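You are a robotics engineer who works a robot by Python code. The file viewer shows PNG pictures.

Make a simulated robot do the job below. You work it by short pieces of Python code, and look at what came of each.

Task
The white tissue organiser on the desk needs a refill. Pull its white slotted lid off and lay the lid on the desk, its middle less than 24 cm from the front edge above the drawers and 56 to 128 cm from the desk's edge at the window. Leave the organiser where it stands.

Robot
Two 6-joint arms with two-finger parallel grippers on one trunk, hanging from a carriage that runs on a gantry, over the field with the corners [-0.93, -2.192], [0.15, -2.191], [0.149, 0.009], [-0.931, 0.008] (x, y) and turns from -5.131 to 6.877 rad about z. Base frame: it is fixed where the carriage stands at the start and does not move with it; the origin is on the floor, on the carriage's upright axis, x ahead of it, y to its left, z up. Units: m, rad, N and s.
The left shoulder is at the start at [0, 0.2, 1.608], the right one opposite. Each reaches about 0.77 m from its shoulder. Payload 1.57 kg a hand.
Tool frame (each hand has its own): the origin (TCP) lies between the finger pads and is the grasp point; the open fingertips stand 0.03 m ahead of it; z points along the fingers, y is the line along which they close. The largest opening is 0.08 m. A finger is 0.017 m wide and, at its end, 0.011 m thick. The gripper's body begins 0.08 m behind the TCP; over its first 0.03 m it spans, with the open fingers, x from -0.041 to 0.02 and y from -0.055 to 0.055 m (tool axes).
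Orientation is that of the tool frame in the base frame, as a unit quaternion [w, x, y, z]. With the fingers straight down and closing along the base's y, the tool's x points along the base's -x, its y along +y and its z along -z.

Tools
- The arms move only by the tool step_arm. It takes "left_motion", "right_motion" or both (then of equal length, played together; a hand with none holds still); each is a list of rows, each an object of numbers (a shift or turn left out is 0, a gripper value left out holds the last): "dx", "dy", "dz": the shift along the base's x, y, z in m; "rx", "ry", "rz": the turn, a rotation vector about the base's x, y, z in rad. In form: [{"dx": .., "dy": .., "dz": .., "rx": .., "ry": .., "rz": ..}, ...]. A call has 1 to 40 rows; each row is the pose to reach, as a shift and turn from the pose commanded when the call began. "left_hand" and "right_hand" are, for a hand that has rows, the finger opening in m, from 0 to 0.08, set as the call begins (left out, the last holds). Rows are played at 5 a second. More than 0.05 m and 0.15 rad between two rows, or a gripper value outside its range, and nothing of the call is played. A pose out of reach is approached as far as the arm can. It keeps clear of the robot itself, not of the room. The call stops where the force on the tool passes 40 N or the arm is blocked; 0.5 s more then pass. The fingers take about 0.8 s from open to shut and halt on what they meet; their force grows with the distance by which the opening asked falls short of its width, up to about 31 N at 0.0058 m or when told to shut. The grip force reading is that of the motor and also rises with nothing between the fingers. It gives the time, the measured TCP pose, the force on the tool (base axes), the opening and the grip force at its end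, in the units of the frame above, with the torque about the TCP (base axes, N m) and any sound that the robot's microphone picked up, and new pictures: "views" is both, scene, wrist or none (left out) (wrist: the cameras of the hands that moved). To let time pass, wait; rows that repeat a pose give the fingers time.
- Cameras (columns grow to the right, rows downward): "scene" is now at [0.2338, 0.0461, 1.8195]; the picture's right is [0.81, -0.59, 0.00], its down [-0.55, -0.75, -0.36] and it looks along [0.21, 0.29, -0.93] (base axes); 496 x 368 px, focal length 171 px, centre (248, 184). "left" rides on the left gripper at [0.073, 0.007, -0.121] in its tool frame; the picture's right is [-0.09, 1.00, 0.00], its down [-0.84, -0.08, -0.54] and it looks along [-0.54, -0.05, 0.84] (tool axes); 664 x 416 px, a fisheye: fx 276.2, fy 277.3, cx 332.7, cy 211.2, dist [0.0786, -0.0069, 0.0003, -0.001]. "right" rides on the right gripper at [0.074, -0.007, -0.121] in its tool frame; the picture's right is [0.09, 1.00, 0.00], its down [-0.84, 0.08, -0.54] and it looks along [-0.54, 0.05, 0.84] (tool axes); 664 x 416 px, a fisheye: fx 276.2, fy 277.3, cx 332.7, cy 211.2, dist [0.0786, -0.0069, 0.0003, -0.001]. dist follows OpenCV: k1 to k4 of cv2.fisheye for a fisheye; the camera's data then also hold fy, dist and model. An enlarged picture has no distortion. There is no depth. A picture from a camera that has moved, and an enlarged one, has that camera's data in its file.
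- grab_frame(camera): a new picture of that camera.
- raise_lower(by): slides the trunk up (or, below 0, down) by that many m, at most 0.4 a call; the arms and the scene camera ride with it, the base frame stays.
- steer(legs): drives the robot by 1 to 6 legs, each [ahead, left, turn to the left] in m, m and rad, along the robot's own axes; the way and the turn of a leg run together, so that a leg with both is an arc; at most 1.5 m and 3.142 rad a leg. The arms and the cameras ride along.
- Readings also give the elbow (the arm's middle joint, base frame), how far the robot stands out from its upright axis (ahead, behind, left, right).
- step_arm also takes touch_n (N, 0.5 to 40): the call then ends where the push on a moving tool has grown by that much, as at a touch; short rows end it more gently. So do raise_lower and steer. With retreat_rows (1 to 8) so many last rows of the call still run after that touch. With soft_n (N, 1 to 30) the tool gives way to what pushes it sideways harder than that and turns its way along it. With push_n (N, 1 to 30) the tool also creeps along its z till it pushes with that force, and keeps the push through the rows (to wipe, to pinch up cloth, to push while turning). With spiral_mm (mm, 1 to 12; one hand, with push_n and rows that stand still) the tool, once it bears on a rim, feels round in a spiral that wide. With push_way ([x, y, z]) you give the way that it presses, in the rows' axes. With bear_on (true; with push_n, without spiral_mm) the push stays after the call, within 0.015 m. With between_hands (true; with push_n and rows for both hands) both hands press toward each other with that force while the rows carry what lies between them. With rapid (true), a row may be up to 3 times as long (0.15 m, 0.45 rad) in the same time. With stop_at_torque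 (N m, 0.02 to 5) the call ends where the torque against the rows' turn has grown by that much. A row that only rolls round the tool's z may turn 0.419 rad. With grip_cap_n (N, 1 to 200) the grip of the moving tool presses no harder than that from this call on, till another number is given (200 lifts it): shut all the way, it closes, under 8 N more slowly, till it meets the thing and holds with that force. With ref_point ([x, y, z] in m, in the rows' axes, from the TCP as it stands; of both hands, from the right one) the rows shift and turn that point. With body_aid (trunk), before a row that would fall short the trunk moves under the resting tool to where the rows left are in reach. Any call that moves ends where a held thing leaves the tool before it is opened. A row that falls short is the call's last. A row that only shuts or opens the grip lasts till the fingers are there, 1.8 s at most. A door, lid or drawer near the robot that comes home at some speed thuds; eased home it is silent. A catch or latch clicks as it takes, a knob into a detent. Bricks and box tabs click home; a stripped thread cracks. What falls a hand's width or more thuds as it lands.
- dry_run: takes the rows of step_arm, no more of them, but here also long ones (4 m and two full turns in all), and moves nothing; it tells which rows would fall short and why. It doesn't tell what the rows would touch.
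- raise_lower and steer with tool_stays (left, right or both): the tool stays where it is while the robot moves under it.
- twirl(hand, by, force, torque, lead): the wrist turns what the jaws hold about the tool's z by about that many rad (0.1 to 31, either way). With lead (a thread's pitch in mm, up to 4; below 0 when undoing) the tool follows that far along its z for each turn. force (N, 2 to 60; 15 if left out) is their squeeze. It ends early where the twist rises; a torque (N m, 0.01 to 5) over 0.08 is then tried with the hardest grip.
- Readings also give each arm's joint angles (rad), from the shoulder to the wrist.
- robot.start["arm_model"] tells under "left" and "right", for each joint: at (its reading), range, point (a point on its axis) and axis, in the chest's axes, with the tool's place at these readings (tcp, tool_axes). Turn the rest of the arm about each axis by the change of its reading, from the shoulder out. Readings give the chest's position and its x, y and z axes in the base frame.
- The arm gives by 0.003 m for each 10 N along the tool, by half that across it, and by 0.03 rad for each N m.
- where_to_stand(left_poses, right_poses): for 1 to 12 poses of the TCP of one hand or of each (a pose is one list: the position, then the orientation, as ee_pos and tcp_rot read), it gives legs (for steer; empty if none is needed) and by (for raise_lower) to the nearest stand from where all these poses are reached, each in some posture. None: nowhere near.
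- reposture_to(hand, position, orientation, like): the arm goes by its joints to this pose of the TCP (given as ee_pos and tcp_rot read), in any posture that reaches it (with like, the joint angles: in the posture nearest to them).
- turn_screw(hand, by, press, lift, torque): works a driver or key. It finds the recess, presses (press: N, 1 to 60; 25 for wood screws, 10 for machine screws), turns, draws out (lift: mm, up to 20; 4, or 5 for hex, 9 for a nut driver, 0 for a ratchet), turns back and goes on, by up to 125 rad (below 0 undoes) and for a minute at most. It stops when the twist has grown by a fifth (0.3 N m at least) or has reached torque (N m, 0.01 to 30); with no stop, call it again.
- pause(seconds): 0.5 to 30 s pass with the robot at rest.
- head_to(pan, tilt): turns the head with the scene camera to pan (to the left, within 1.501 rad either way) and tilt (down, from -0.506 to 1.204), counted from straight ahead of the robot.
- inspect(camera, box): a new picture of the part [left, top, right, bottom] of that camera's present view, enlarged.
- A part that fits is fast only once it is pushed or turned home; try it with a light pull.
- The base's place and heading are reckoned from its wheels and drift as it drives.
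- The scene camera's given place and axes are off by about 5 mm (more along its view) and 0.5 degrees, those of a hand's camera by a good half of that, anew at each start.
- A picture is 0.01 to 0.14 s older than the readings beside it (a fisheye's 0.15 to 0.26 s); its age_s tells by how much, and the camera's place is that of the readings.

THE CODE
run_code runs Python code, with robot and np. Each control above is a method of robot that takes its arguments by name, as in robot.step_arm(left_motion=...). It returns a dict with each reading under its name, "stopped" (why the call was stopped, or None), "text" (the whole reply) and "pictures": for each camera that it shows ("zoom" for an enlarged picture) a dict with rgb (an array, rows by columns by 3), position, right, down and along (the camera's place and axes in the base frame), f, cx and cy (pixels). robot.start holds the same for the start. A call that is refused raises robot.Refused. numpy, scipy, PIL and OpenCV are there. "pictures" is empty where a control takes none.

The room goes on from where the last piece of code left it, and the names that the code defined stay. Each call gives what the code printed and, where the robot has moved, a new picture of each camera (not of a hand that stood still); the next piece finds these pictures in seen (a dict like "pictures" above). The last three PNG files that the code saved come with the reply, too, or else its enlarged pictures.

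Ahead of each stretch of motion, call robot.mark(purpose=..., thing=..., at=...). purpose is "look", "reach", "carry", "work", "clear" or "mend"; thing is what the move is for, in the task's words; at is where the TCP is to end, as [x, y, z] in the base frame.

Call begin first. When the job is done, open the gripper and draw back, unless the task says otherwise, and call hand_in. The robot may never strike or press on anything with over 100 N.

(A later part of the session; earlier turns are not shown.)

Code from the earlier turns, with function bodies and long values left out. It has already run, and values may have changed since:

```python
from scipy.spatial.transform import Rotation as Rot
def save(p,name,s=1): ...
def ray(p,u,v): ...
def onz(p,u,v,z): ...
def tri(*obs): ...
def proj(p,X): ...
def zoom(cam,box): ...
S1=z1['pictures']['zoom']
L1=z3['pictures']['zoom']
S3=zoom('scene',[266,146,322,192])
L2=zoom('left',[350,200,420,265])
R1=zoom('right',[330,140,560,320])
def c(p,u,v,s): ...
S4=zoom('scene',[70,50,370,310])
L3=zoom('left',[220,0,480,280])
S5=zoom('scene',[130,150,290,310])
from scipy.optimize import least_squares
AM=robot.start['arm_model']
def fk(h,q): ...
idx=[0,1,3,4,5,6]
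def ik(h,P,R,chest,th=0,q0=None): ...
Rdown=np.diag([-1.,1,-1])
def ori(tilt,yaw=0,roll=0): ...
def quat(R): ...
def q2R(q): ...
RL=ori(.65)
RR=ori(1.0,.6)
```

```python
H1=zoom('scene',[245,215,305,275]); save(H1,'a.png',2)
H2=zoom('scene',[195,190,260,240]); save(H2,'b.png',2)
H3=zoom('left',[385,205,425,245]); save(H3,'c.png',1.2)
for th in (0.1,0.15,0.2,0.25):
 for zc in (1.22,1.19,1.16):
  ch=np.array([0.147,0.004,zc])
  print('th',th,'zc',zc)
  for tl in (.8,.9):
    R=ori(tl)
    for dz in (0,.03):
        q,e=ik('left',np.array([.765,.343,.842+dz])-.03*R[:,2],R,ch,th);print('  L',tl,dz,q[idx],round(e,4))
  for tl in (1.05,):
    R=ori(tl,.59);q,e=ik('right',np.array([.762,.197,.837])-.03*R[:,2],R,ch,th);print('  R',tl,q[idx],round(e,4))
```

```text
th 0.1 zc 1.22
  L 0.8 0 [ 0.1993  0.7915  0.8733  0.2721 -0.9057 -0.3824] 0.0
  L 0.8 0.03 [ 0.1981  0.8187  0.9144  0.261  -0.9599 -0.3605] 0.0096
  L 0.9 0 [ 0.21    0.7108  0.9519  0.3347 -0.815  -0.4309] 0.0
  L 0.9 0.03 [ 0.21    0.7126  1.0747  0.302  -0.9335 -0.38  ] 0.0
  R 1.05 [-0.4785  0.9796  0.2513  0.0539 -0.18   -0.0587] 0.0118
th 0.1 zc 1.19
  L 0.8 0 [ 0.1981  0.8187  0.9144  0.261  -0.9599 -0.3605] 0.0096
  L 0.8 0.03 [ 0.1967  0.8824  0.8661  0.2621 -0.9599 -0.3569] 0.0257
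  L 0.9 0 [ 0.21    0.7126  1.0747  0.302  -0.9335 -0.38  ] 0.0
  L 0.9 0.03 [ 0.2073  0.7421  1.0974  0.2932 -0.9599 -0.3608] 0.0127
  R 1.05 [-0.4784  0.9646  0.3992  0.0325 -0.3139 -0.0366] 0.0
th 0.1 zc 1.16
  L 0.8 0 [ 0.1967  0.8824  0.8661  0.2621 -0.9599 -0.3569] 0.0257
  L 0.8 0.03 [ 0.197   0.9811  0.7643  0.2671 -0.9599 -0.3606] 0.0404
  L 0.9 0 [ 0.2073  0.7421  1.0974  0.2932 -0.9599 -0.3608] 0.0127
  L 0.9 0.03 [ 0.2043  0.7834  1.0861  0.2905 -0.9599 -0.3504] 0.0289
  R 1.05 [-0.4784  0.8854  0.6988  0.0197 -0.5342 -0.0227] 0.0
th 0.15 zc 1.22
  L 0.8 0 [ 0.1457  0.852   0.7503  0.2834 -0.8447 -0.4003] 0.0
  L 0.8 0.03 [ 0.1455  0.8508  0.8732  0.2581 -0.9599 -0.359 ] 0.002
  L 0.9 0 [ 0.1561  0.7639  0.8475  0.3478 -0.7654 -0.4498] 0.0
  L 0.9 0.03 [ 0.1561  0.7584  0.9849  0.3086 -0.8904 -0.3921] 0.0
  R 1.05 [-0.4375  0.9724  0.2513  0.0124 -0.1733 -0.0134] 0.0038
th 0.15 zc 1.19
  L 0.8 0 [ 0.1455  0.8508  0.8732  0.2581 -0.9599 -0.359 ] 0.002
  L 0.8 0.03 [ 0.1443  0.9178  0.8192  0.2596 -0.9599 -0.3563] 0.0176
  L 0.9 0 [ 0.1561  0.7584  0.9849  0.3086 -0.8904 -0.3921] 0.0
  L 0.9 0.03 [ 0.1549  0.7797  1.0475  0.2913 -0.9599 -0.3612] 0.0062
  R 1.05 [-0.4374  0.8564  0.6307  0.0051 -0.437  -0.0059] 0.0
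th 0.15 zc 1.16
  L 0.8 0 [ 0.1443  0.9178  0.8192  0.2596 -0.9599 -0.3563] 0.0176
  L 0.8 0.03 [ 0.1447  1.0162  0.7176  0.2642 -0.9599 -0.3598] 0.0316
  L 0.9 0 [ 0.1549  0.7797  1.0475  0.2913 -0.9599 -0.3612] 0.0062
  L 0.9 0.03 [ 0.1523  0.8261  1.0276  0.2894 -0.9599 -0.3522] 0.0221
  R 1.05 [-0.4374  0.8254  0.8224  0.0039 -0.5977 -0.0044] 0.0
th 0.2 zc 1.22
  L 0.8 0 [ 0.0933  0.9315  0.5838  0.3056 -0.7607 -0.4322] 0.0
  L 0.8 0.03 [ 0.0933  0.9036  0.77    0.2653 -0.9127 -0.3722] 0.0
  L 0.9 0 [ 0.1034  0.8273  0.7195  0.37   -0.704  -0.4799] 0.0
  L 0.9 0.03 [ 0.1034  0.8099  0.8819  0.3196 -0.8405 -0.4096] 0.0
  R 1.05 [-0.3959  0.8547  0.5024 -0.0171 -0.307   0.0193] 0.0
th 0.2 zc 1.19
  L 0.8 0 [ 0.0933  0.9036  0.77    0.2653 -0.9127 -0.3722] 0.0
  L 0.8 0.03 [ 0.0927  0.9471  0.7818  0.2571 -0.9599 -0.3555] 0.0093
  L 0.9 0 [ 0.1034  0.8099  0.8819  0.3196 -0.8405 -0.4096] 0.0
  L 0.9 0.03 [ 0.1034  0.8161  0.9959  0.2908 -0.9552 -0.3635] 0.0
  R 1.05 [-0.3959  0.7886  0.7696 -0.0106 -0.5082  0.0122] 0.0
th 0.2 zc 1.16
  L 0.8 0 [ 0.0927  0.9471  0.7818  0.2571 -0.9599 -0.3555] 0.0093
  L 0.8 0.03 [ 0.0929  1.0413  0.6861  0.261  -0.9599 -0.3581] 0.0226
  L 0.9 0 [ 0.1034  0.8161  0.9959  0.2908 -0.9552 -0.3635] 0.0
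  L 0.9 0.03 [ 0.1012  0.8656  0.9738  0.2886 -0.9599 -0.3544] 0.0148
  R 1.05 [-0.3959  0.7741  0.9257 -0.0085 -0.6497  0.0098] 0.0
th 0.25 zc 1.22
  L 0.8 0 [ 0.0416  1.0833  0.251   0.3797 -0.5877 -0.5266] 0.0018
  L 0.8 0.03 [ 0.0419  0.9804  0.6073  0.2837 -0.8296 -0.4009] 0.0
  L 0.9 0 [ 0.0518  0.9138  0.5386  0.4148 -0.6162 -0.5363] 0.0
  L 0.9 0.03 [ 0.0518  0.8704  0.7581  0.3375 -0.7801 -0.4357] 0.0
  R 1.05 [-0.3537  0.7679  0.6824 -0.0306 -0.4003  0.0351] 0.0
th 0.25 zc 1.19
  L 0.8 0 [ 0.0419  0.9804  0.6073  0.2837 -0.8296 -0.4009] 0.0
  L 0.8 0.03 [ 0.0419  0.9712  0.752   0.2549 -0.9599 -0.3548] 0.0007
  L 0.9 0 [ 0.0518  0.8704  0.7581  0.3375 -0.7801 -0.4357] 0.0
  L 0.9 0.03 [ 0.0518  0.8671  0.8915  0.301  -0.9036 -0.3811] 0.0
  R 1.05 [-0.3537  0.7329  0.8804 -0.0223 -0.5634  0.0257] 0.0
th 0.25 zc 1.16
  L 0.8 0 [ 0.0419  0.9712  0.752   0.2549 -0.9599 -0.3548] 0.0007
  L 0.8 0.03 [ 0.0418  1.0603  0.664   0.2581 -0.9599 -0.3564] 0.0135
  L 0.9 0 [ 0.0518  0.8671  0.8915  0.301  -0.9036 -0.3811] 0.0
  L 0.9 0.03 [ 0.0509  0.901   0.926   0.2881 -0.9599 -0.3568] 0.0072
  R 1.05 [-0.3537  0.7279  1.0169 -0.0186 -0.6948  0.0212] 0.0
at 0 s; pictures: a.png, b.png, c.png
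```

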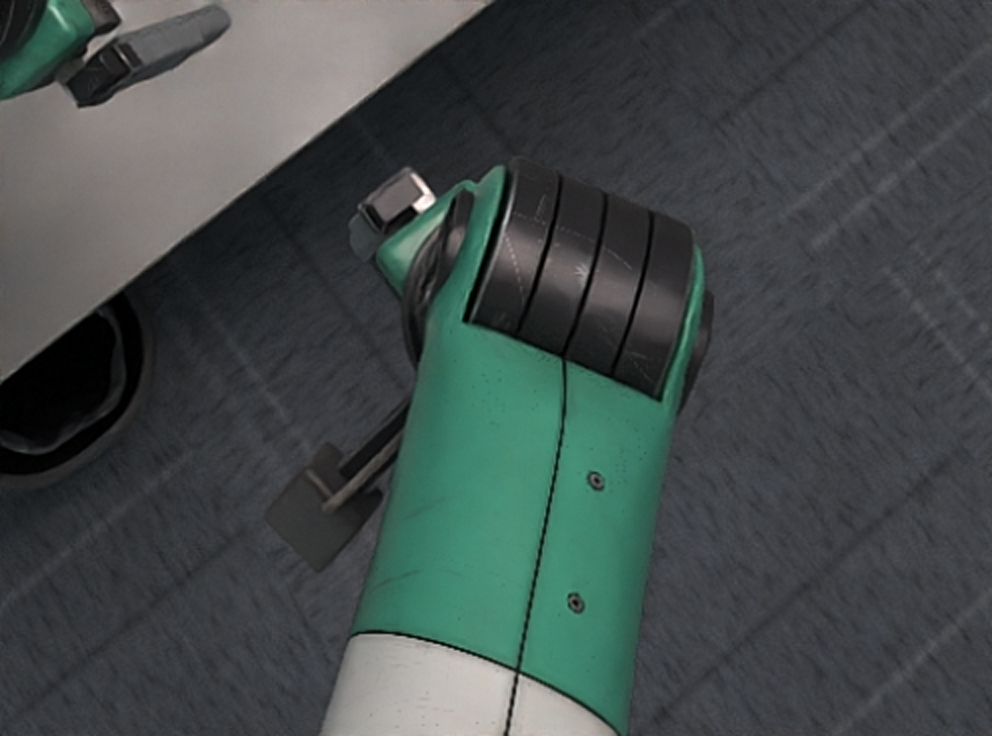

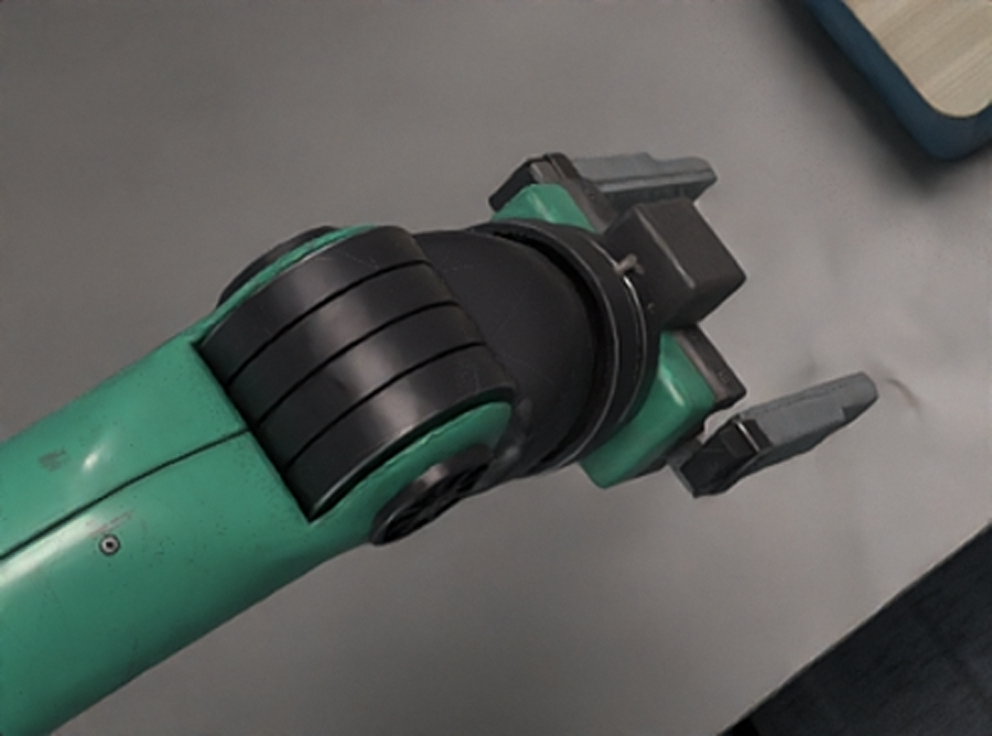

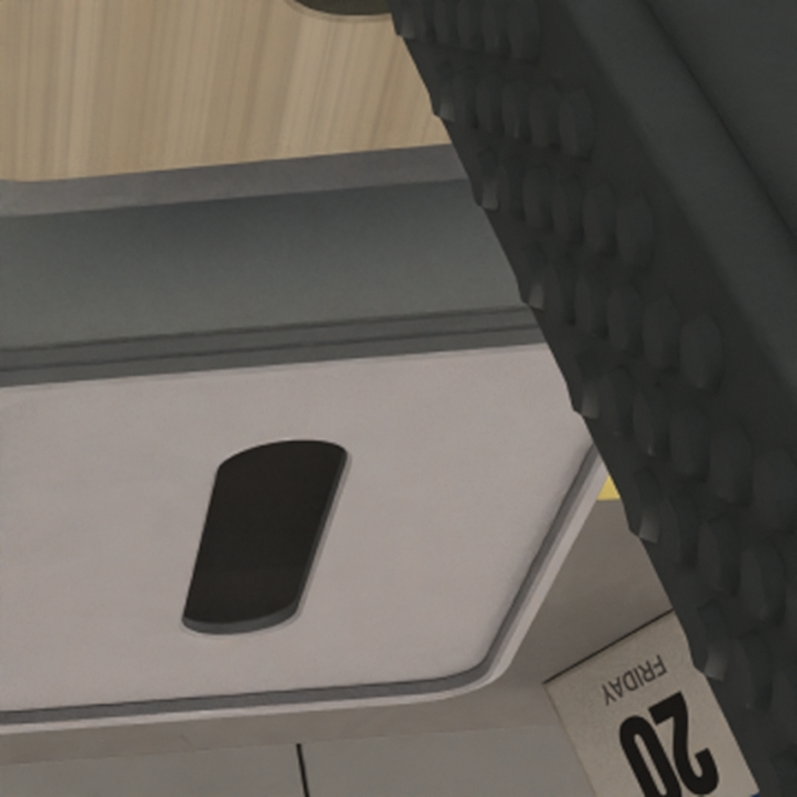

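```python
TH=.21;B=np.array([.147,.004])
RL=ori(.9);RR=ori(1.05,.59)
def chk(n,h,tip,R,zc,B=B,th=TH):
    P=np.array(tip)-.03*R[:,2]
    q,e=ik(h,P,R,np.r_[B,zc],th);print(n,h,'tcp',P,'zc',zc,q[idx],round(e,4));return q
for zc in (1.608,1.41):
    chk('A','left',[.56,.30,.99],RL,zc);chk('A','right',[.60,.09,1.0],RR,zc)
for zc,dz in ((1.41,.19),(1.22,0)):
    chk('C','left',[.76,.343,.89+dz],RL,zc);chk('C','right',[.75,.19,.875+dz],RR,zc)
chk('G','left',[.772,.343,.838],RL,1.22);chk('G','right',[.762,.197,.835],RR,1.22)
chk('lift','left',[.772,.343,.89],RL,1.22)
```

```text
A left tcp [0.5365 0.3    1.0086] zc 1.608 [ 0.1665  0.2841  0.5799  1.5723 -0.2923 -1.8135] 0.0
A right tcp [0.5784 0.0755 1.0149] zc 1.608 [-0.397   0.4175  0.2513  0.0401  0.3674 -0.0288] 0.0123
A left tcp [0.5365 0.3    1.0086] zc 1.41 [ 0.1541  0.0025  1.8304  0.3405 -0.9599 -0.4238] 0.0126
A right tcp [0.5784 0.0755 1.0149] zc 1.41 [-0.3972  0.0231  1.7686 -0.0222 -0.7419  0.025 ] 0.0
C left tcp [0.7365 0.343  1.0986] zc 1.41 [ 0.0961  0.7977  0.9825  0.3    -0.9255 -0.3781] 0.0
C right tcp [0.7284 0.1755 1.0799] zc 1.41 [-0.3896  0.6969  0.9844 -0.0142 -0.6312  0.0163] 0.0
C left tcp [0.7365 0.343  0.9086] zc 1.22 [ 0.0961  0.7977  0.9825  0.3    -0.9255 -0.3781] 0.0
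C right tcp [0.7284 0.1755 0.8899] zc 1.22 [-0.3896  0.6969  0.9844 -0.0142 -0.6312  0.0163] 0.0
G left tcp [0.7485 0.343  0.8566] zc 1.22 [ 0.0887  0.9117  0.5256  0.4199 -0.6011 -0.5421] 0.0
G right tcp [0.7404 0.1825 0.8499] zc 1.22 [-0.3875  0.8414  0.5215 -0.0213 -0.3129  0.0241] 0.0
lift left tcp [0.7485 0.343  0.9086] zc 1.22 [ 0.0887  0.8582  0.8593  0.3082 -0.8635 -0.3933] 0.0
at 0 s; pictures: none, as the robot has not moved
```

```python
def leg_to(cur,tgt):
    x,y,h=cur;dth=tgt[2]-h
    d=Rot.from_euler('z',-h).as_matrix()[:2,:2]@np.array([tgt[0]-x,tgt[1]-y])
    if abs(dth)>1e-4:
        V=np.array([[np.sin(dth),-(1-np.cos(dth))],[1-np.cos(dth),np.sin(dth)]])/dth;d=np.linalg.solve(V,d)
    return [float(d[0]),float(d[1]),float(dth)]
robot.mark(purpose='reach',thing='white slotted lid of the tissue organiser',at=[.748,.343,.857])
r=robot.steer(legs=[leg_to(robot.start['robot x, y, heading'],[.147,.004,TH])])
print(r['text'])
p=r['pictures']['scene'];u,v=proj(p,[.76,.28,.83]);print(u,v)
S6=zoom('scene',[int(u-32),int(v-24),int(u+32),int(v+24)]);save(S6,'a.png',2.5)
p=robot.grab_frame(camera='left')['pictures']['left'];u,v=proj(p,[.72,.29,.84]);print(u,v)
L4=zoom('left',[int(u-75),int(v-75),int(u+75),int(v+75)]);save(L4,'b.png',1.5)
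p=robot.grab_frame(camera='right')['pictures']['right'];u,v=proj(p,[.72,.25,.82]);print(u,v)
R2=zoom('right',[int(u-75),int(v-75),int(u+75),int(v+75)]);save(R2,'c.png',1.5)
```

```text
t: 1.5
left_ee_pos: [0.4192, 0.2657, 1.0094]
left_tcp_rot: [0.246, -0.1, 0.964, 0.025]
left_ft_force: [-0.5, 0.4, 1.2]
left_moment: [0.01, 0.02, 0.01]
left_gripper_width: 0.08
left_gripper_force: 0.0
left_joint angles: [0.0, -0.124, 0.0, 1.421, 0.0, -0.798, 0.0]
left_elbow: [0.0989, 0.1971, 1.3038]
right_ee_pos: [0.473, 0.0781, 1.0094]
right_tcp_rot: [0.0, -0.103, 0.995, 0.0]
right_ft_force: [0.2, -0.6, -0.5]
right_moment: [0.01, 0.02, -0.03]
right_gripper_width: 0.0799
right_gripper_force: 0.1
right_joint angles: [-0.55, 0.7, 0.0, 0.26, 0.0, -0.96, 0.548]
right_elbow: [0.3462, -0.0403, 1.3996]
trunk travel left (down, up): [-0.607, 0.029]
robot x, y, heading: [0.1456, 0.0052, 0.207]
stands out: [0.386, 0.094, 0.263, 0.286]
chest position: [0.1453, 0.0052, 1.6079]
chest axes: [[0.9789, 0.2042, 0.0001], [-0.2042, 0.9789, -0.0001], [-0.0001, 0.0, 1.0]]
head pan, tilt: [0.939, 1.201]
294.65718765698904 192.42503433288078
321.2616906292066 207.3880191672179
385.7599645124117 290.6869299759825
at 2 s; pictures: scene, right, left, a.png, b.png, c.png
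```

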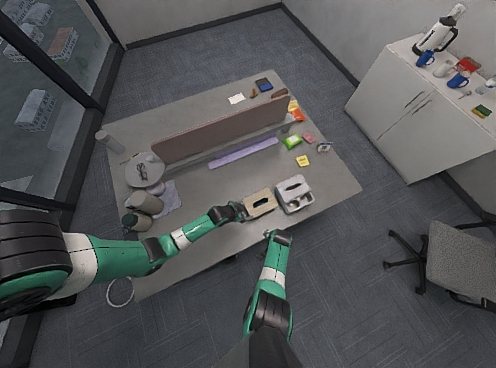

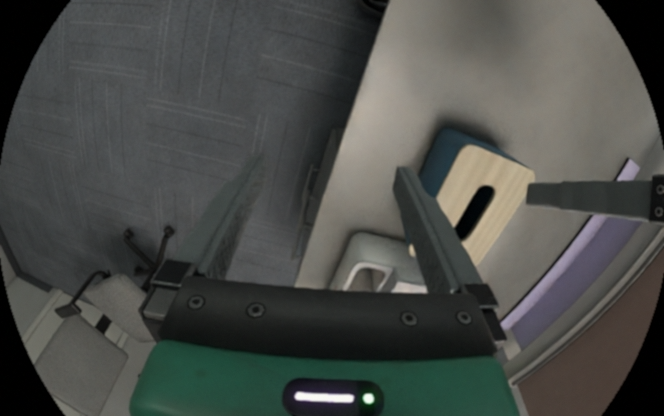

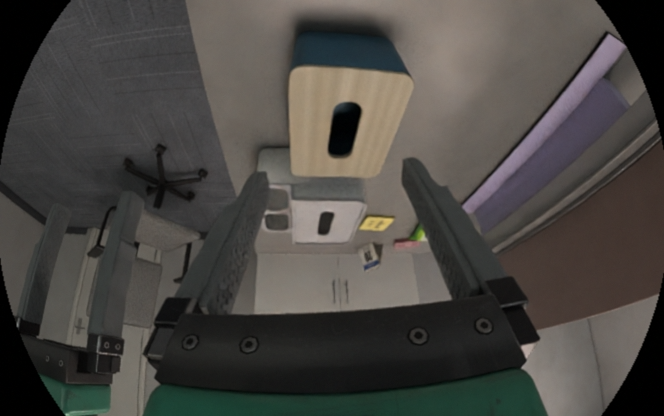

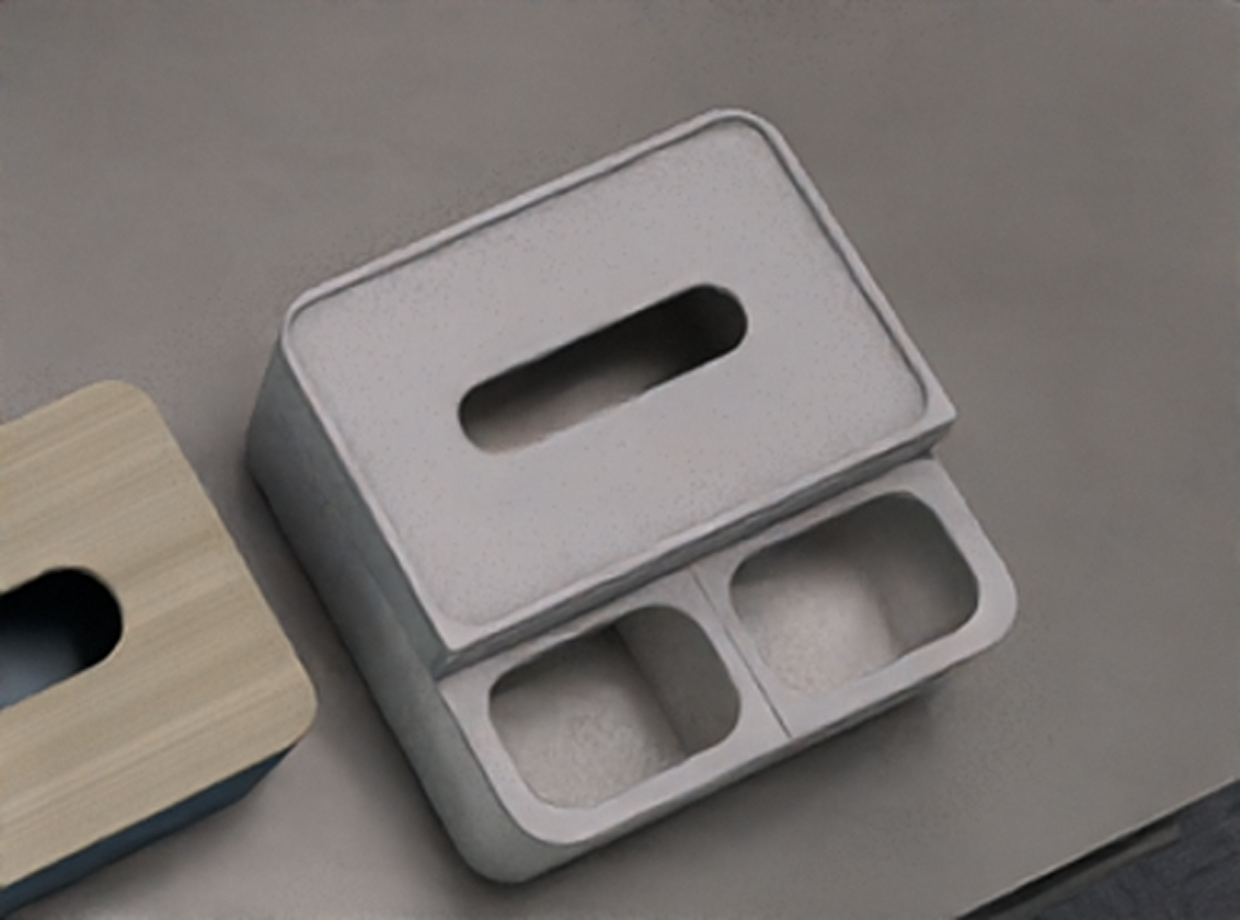

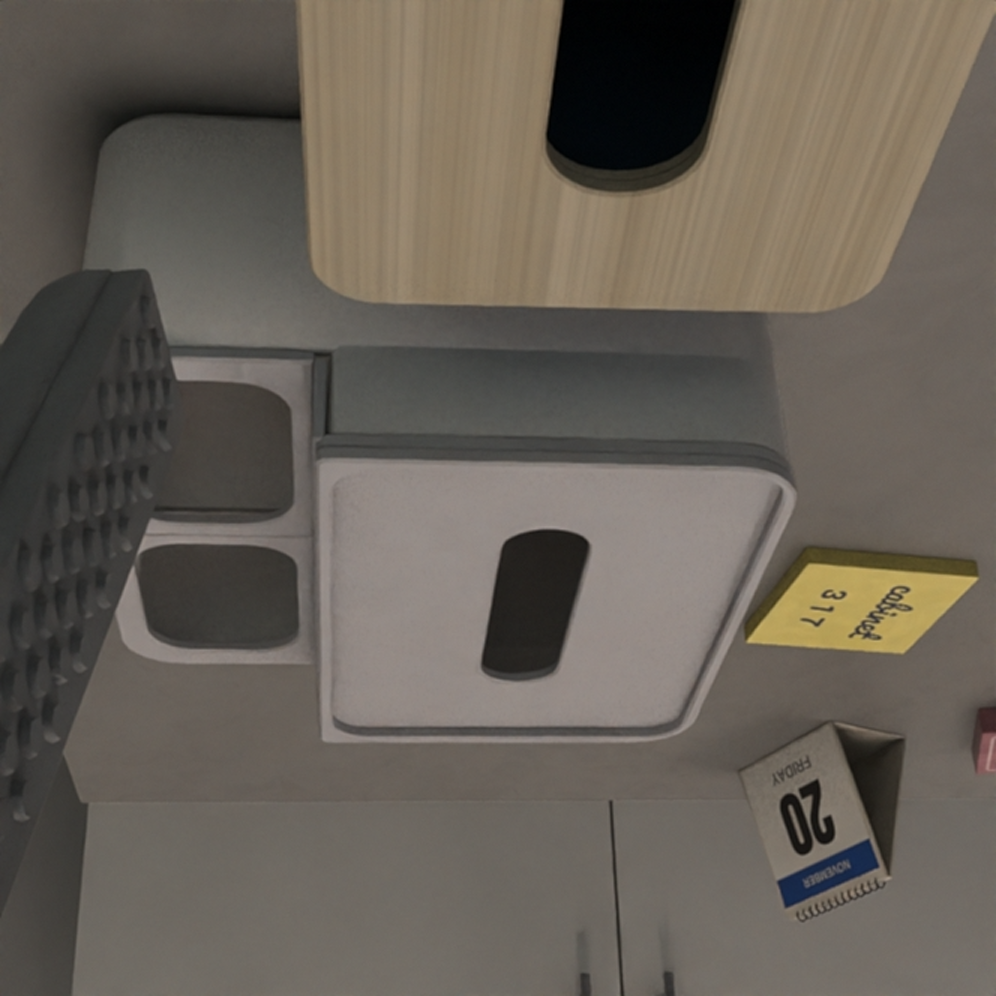

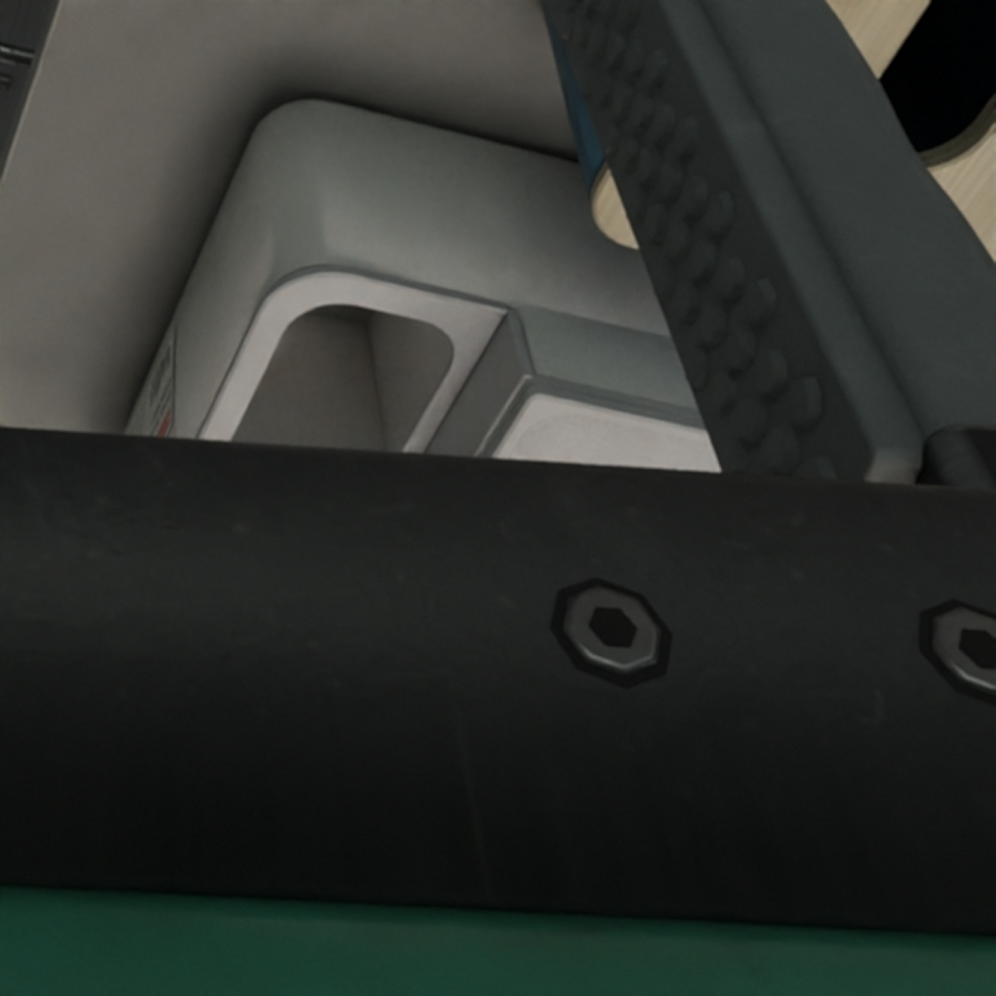

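```python
def chest(r): return np.array(r['chest position']),np.array(r['chest axes']).T
def wfk(h,q,r):
    cp,cR=chest(r);p,R,_=fk(h,q);return cp+cR@p,Rot.from_matrix(cR@R).as_matrix()
def row(dp,dR):
    rv=Rot.from_matrix(dR).as_rotvec()
    return dict(dx=float(dp[0]),dy=float(dp[1]),dz=float(dp[2]),rx=float(rv[0]),ry=float(rv[1]),rz=float(rv[2]))
def ease(n): 
    s=np.arange(1,n+1)/n;return 0.5*s+0.5*(3*s**2-2*s**3)
def jrows(h,r,q1,n):
    q0=np.array(r[h+'_joint angles']);p0,R0=wfk(h,q0,r);out=[]
    for s in ease(n):
        p,R=wfk(h,q0+s*(np.array(q1)-q0),r);out.append(row(p-p0,R@R0.T))
    return out
qa={'left':[.08,.33,0,.66,0,-.09,-.05],'right':[-.43,.40,0,.52,0,-.09,.1]}
for h in qa:
    P,R=wfk(h,qa[h],r);print(h,P)
    for d in (.15,.17,.19):
        print(d,*ik(h,P,R,chest(r)[0]-[0,0,d],.2057,qa[h]))
ml=jrows('left',r,qa['left'],9);mr=jrows('right',r,qa['right'],9)
print(robot.dry_run(left_motion=ml,right_motion=mr)['text'])
L5=zoom('left',[283,176,313,206]);save(L5,'a.png',1.2)
L6=zoom('left',[345,176,375,212]);save(L6,'b.png',1.2)
```

```text
left [0.5692 0.3371 1.0354]
0.15 [ 0.0799  0.1251  0.      1.6447 -0.0001 -0.8697 -0.0498] 3.970252690464623e-11
0.17 [ 0.0799  0.1317  0.      1.7208 -0.0001 -0.9523 -0.0498] 4.1648194149253986e-06
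0.19 [ 0.0799  0.1284  0.      1.7604 -0.0001 -0.9599 -0.0498] 0.010979587560593546
right [0.5736 0.0957 1.0211]
0.15 [-0.4299  0.1499  0.      1.6026 -0.     -0.9224  0.0999] 1.4904408663466056e-11
0.17 [-0.4299  0.1477  0.      1.6597 -0.     -0.9599  0.0999] 0.006812095839845571
0.19 [-0.4299  0.1412  0.      1.6983 -0.     -0.9599  0.0999] 0.01912801663807144
every row is in reach
at 2 s; pictures: scene, a.png, b.png
```

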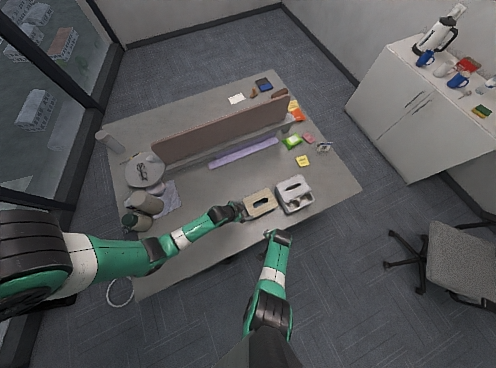

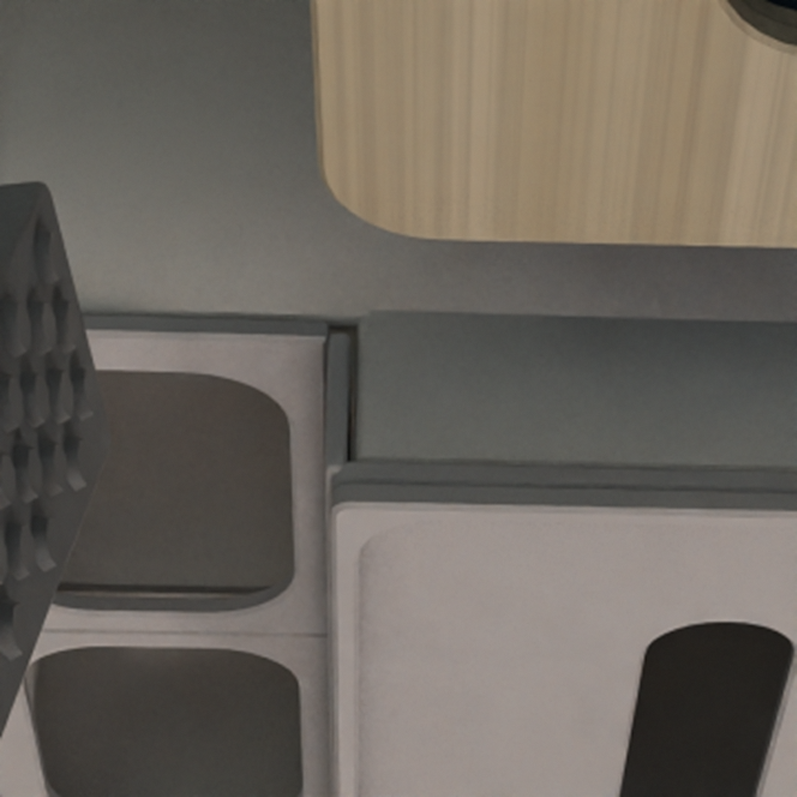

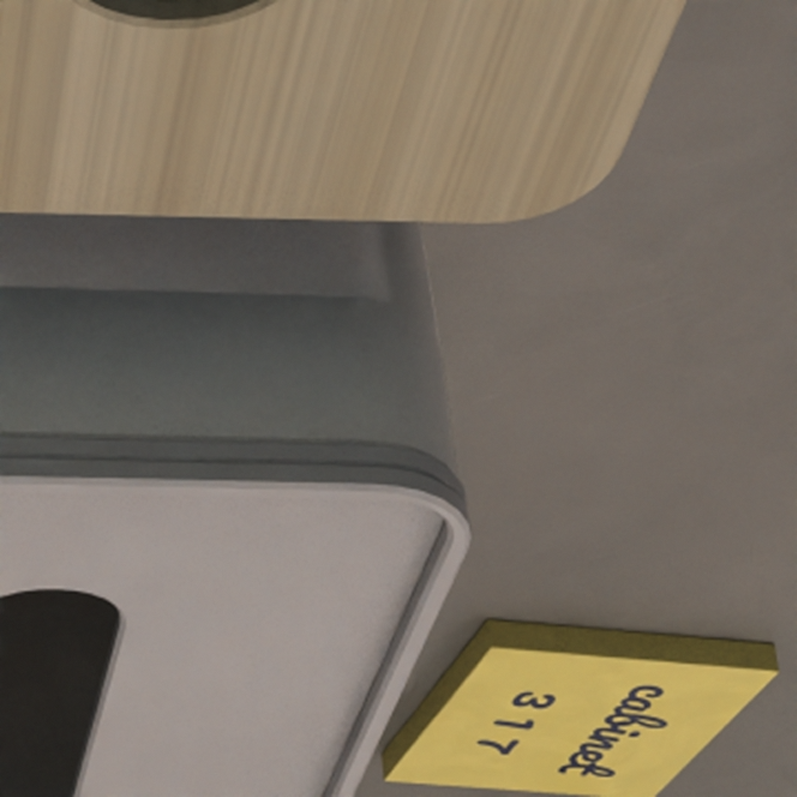

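```python
robot.mark(purpose='reach',thing='white slotted lid of the tissue organiser',at=[.748,.343,.865])
r=robot.step_arm(left_motion=ml,right_motion=mr,left_hand=.064,right_hand=0.0)
print(r['text'])
def look(cam,X,half,name=None,s=1.5):
    p=robot.grab_frame(camera=cam)['pictures'][cam];u,v=proj(p,X)
    hx,hy=(half,half) if cam!='scene' else (half*4/3,half)
    H,W=p['rgb'].shape[:2]
    box=[int(max(0,u-hx)),int(max(0,v-hy)),int(min(W,u+hx)),int(min(H,v+hy))]
    z=zoom(cam,box)
    if name: save(z,name,s)
    return z
if not r['stopped']:
    r=robot.raise_lower(by=-.15,tool_stays='both');print(r['text'])
L7=look('left',[.75,.305,.85],60,'a.png')
R3=look('right',[.75,.29,.85],70,'b.png')
S7=look('scene',[.76,.29,.85],26,'c.png',2.5)
```

```text
t: 3.9
left_ee_pos: [0.5684, 0.3374, 1.0356]
left_tcp_rot: [0.428, -0.105, 0.894, 0.074]
left_ft_force: [-0.7, 0.5, -0.1]
left_moment: [0.02, 0.01, -0.03]
left_gripper_width: 0.0641
left_gripper_force: 0.0
left_joint angles: [0.082, 0.328, 0.0, 0.665, 0.021, -0.094, -0.075]
left_elbow: [0.23, 0.2348, 1.3312]
right_ee_pos: [0.5722, 0.094, 1.0225]
right_tcp_rot: [0.376, -0.242, 0.883, 0.145]
right_ft_force: [0.5, -0.1, 0.0]
right_moment: [0.01, -0.03, 0.02]
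right_gripper_width: 0.0002
right_gripper_force: 24.0
right_joint angles: [-0.428, 0.389, 0.0, 0.545, -0.002, -0.105, 0.101]
right_elbow: [0.3052, -0.1033, 1.3406]
left joints allow a turn about the tool's z of: [3.142, -3.142]
right joints allow a turn about the tool's z of: [2.967, -3.142]
trunk travel left (down, up): [-0.607, 0.029]
robot x, y, heading: [0.1459, 0.0052, 0.207]
stands out: [0.513, 0.094, 0.285, 0.283]
chest position: [0.1456, 0.0052, 1.6079]
chest axes: [[0.9789, 0.2044, 0.0], [-0.2044, 0.9789, 0.0], [0.0, 0.0, 1.0]]
head pan, tilt: [0.939, 1.201]
t: 6.8
left_ee_pos: [0.5685, 0.3374, 1.036]
left_tcp_rot: [0.428, -0.105, 0.894, 0.074]
left_ft_force: [-0.1, 0.6, 0.4]
left_moment: [-0.01, 0.02, -0.02]
left_gripper_width: 0.0641
left_gripper_force: 0.1
left_joint angles: [0.082, 0.124, 0.0, 1.648, 0.002, -0.873, -0.056]
left_elbow: [0.1732, 0.2184, 1.162]
right_ee_pos: [0.5744, 0.0934, 1.02]
right_tcp_rot: [0.376, -0.242, 0.883, 0.145]
right_ft_force: [0.4, 0.9, 0.6]
right_moment: [0.01, 0.0, 0.05]
right_gripper_width: 0.0002
right_gripper_force: 24.3
right_joint angles: [-0.429, 0.148, 0.0, 1.604, -0.002, -0.923, 0.103]
right_elbow: [0.2504, -0.1456, 1.1663]
trunk travel left (down, up): [-0.457, 0.179]
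robot x, y, heading: [0.1459, 0.0052, 0.207]
stands out: [0.513, 0.094, 0.285, 0.283]
chest position: [0.1453, 0.0039, 1.4585]
chest axes: [[0.9789, 0.2044, 0.0], [-0.2044, 0.9789, 0.0], [0.0, 0.0, 1.0]]
head pan, tilt: [0.939, 1.201]
at 7 s; pictures: scene, right, left, a.png, b.png, c.png
```

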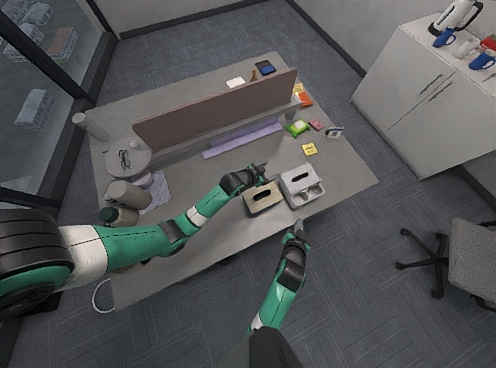

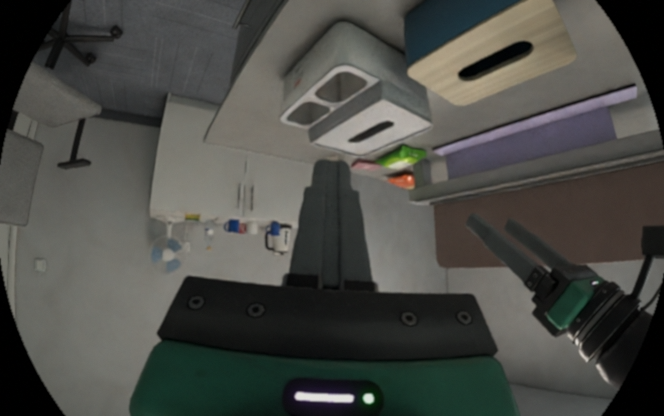

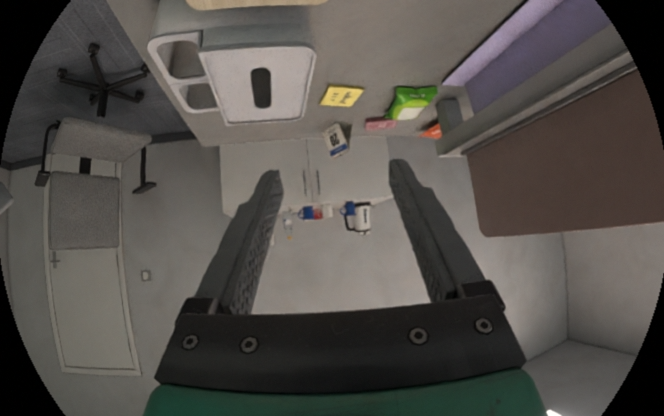

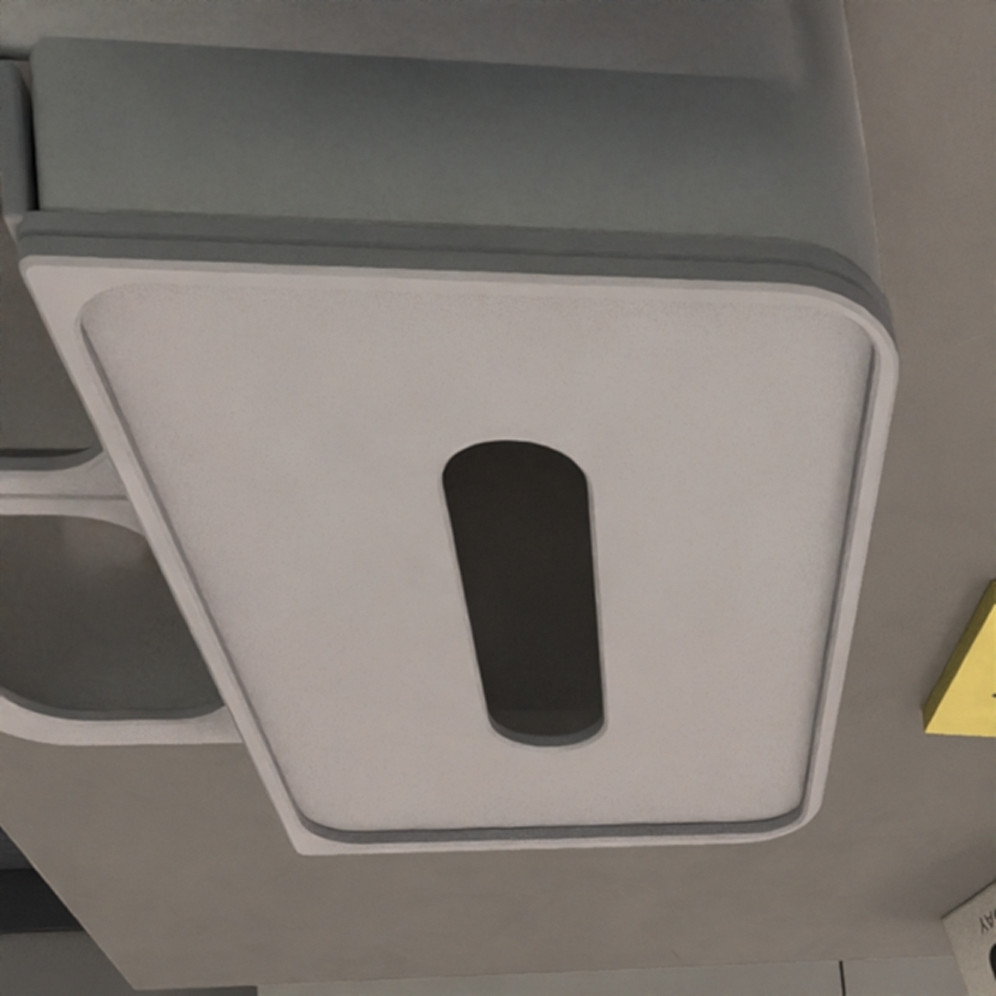

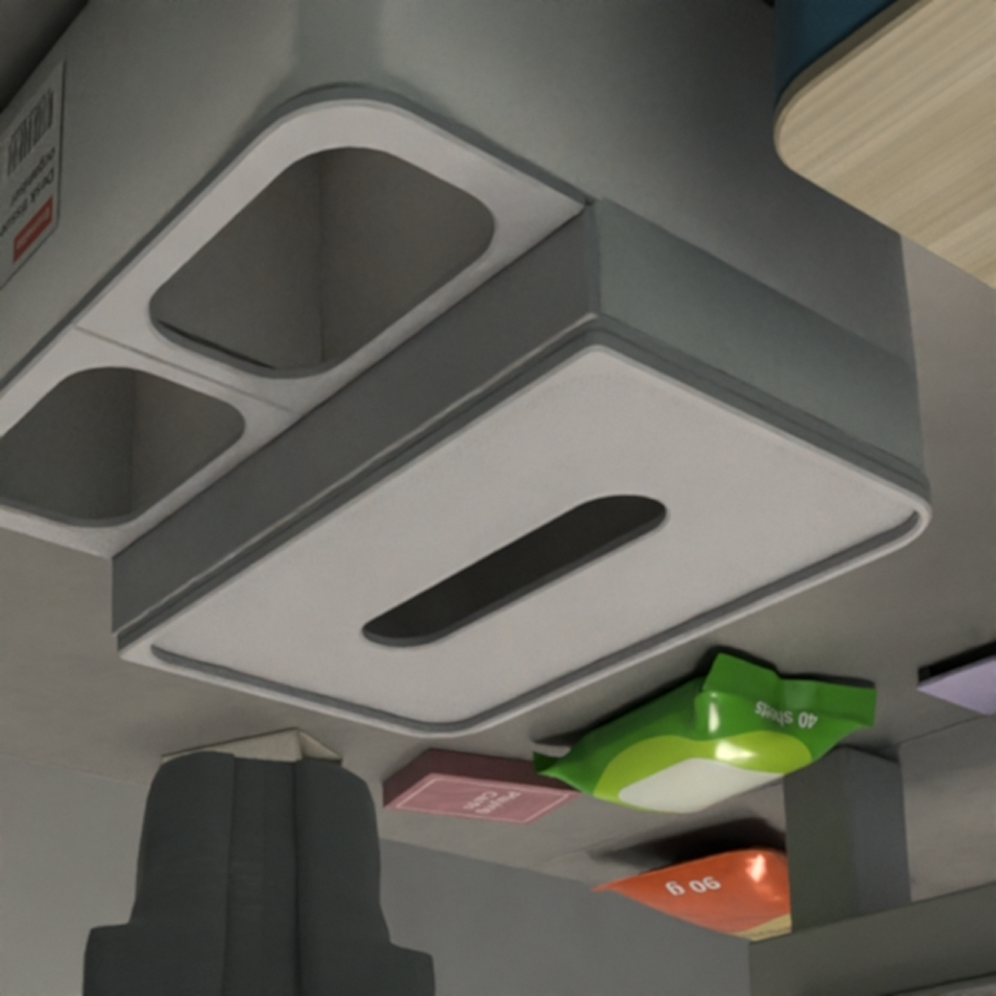

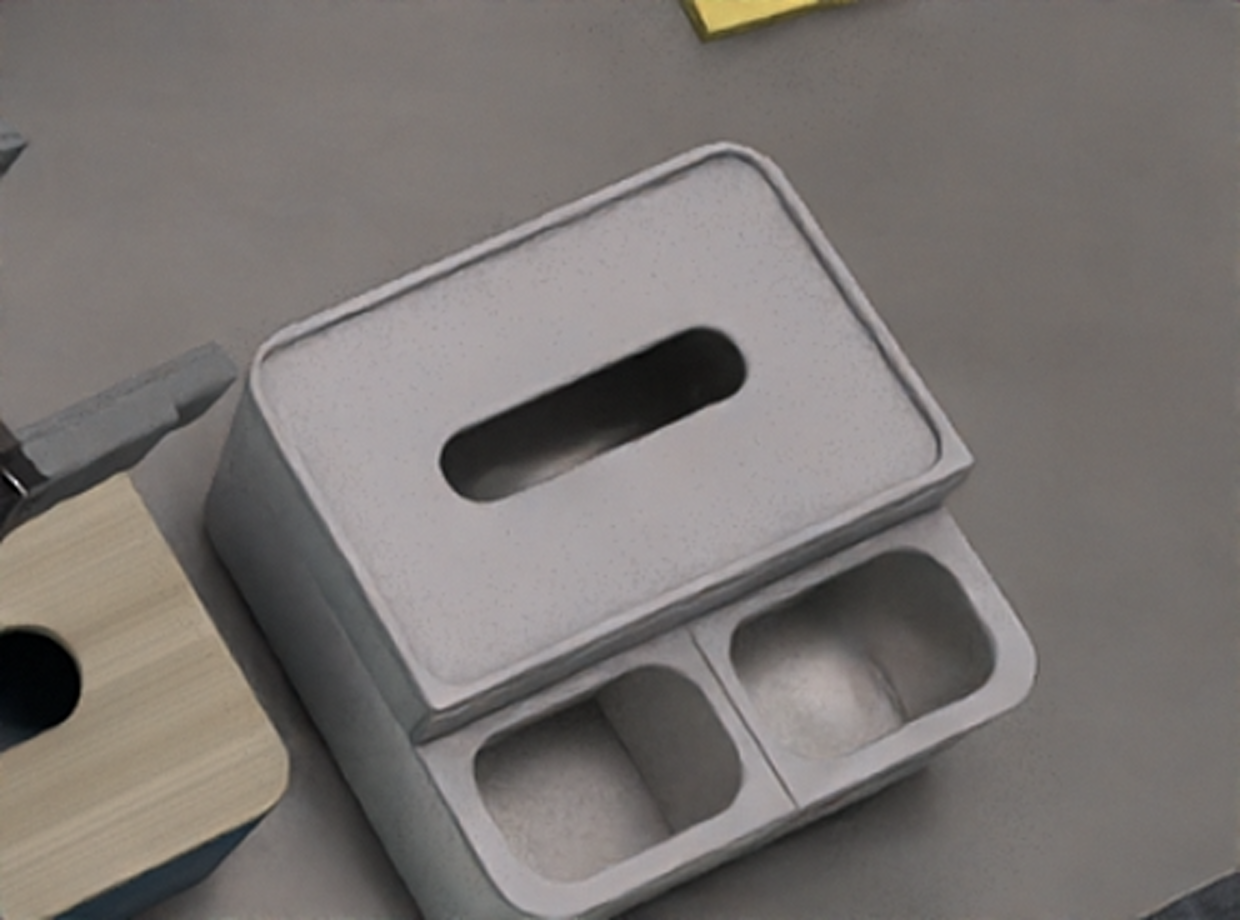

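```python
print('fn',*tri(c(L7,21,265,1.5),c(R3,597,346,1.5)));print('   ',*tri(c(L7,21,265,1.5),c(R3,597,346,1.5),c(S7,432,711,2.5),c(L4,317,459,1.5)))
print('ff',*tri(c(L7,298,855,1.5),c(R3,117,655,1.5)));print('   ',*tri(c(L7,298,855,1.5),c(R3,117,655,1.5),c(S7,974,462,2.5),c(L4,322,742,1.5)))
print('slot n',*tri(c(L7,510,440,1.5),c(R3,652,499,1.5),c(S7,444,478,2.5),c(L4,549,529,1.5)))
print('slot f',*tri(c(L7,549,747,1.5),c(R3,374,642,1.5),c(S7,743,350,2.5),c(L4,517,681,1.5)))
print('div front',*tri(c(R3,76,326,1.5),c(S7,797,808,2.5)))
print('div back',*tri(c(R3,296,412,1.5),c(S7,690,630,2.5)))
L8=look('left',[.68,.36,.85],20,'a.png')
L9=look('left',[.84,.34,.855],24,'b.png')
R4=look('right',[.685,.25,.85],20,'c.png')
```

```text
fn [0.6631 0.2388 0.8615] [0.001193439577230704, 0.0011934395772307499]
    [0.6644 0.241  0.8613] [0.002386856107790323, 0.0021961048543128756, 0.005682571816053832, 0.002322993446255975]
ff [0.8387 0.2397 0.8619] [0.0023414883480727317, 0.002341488348072377]
    [0.8437 0.2421 0.8613] [0.003017844167082289, 0.004050101391572277, 0.0059443925330715935, 0.0026632062551002]
slot n [0.7053 0.3023 0.8558] [0.0027074158103644295, 0.0023808376491007382, 0.005910939051622281, 0.002439923548921072]
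slot f [0.8062 0.3024 0.8551] [0.0030237047455295564, 0.0033916311340923683, 0.005125557706412163, 0.0018399310843771398]
div front [0.7619 0.1836 0.8243] [0.000494840083104955, 0.0004948400831049382]
div back [0.7623 0.2438 0.8238] [0.00016542399810847292, 0.00016542399810848854]
at 7 s; pictures: a.png, b.png, c.png
```

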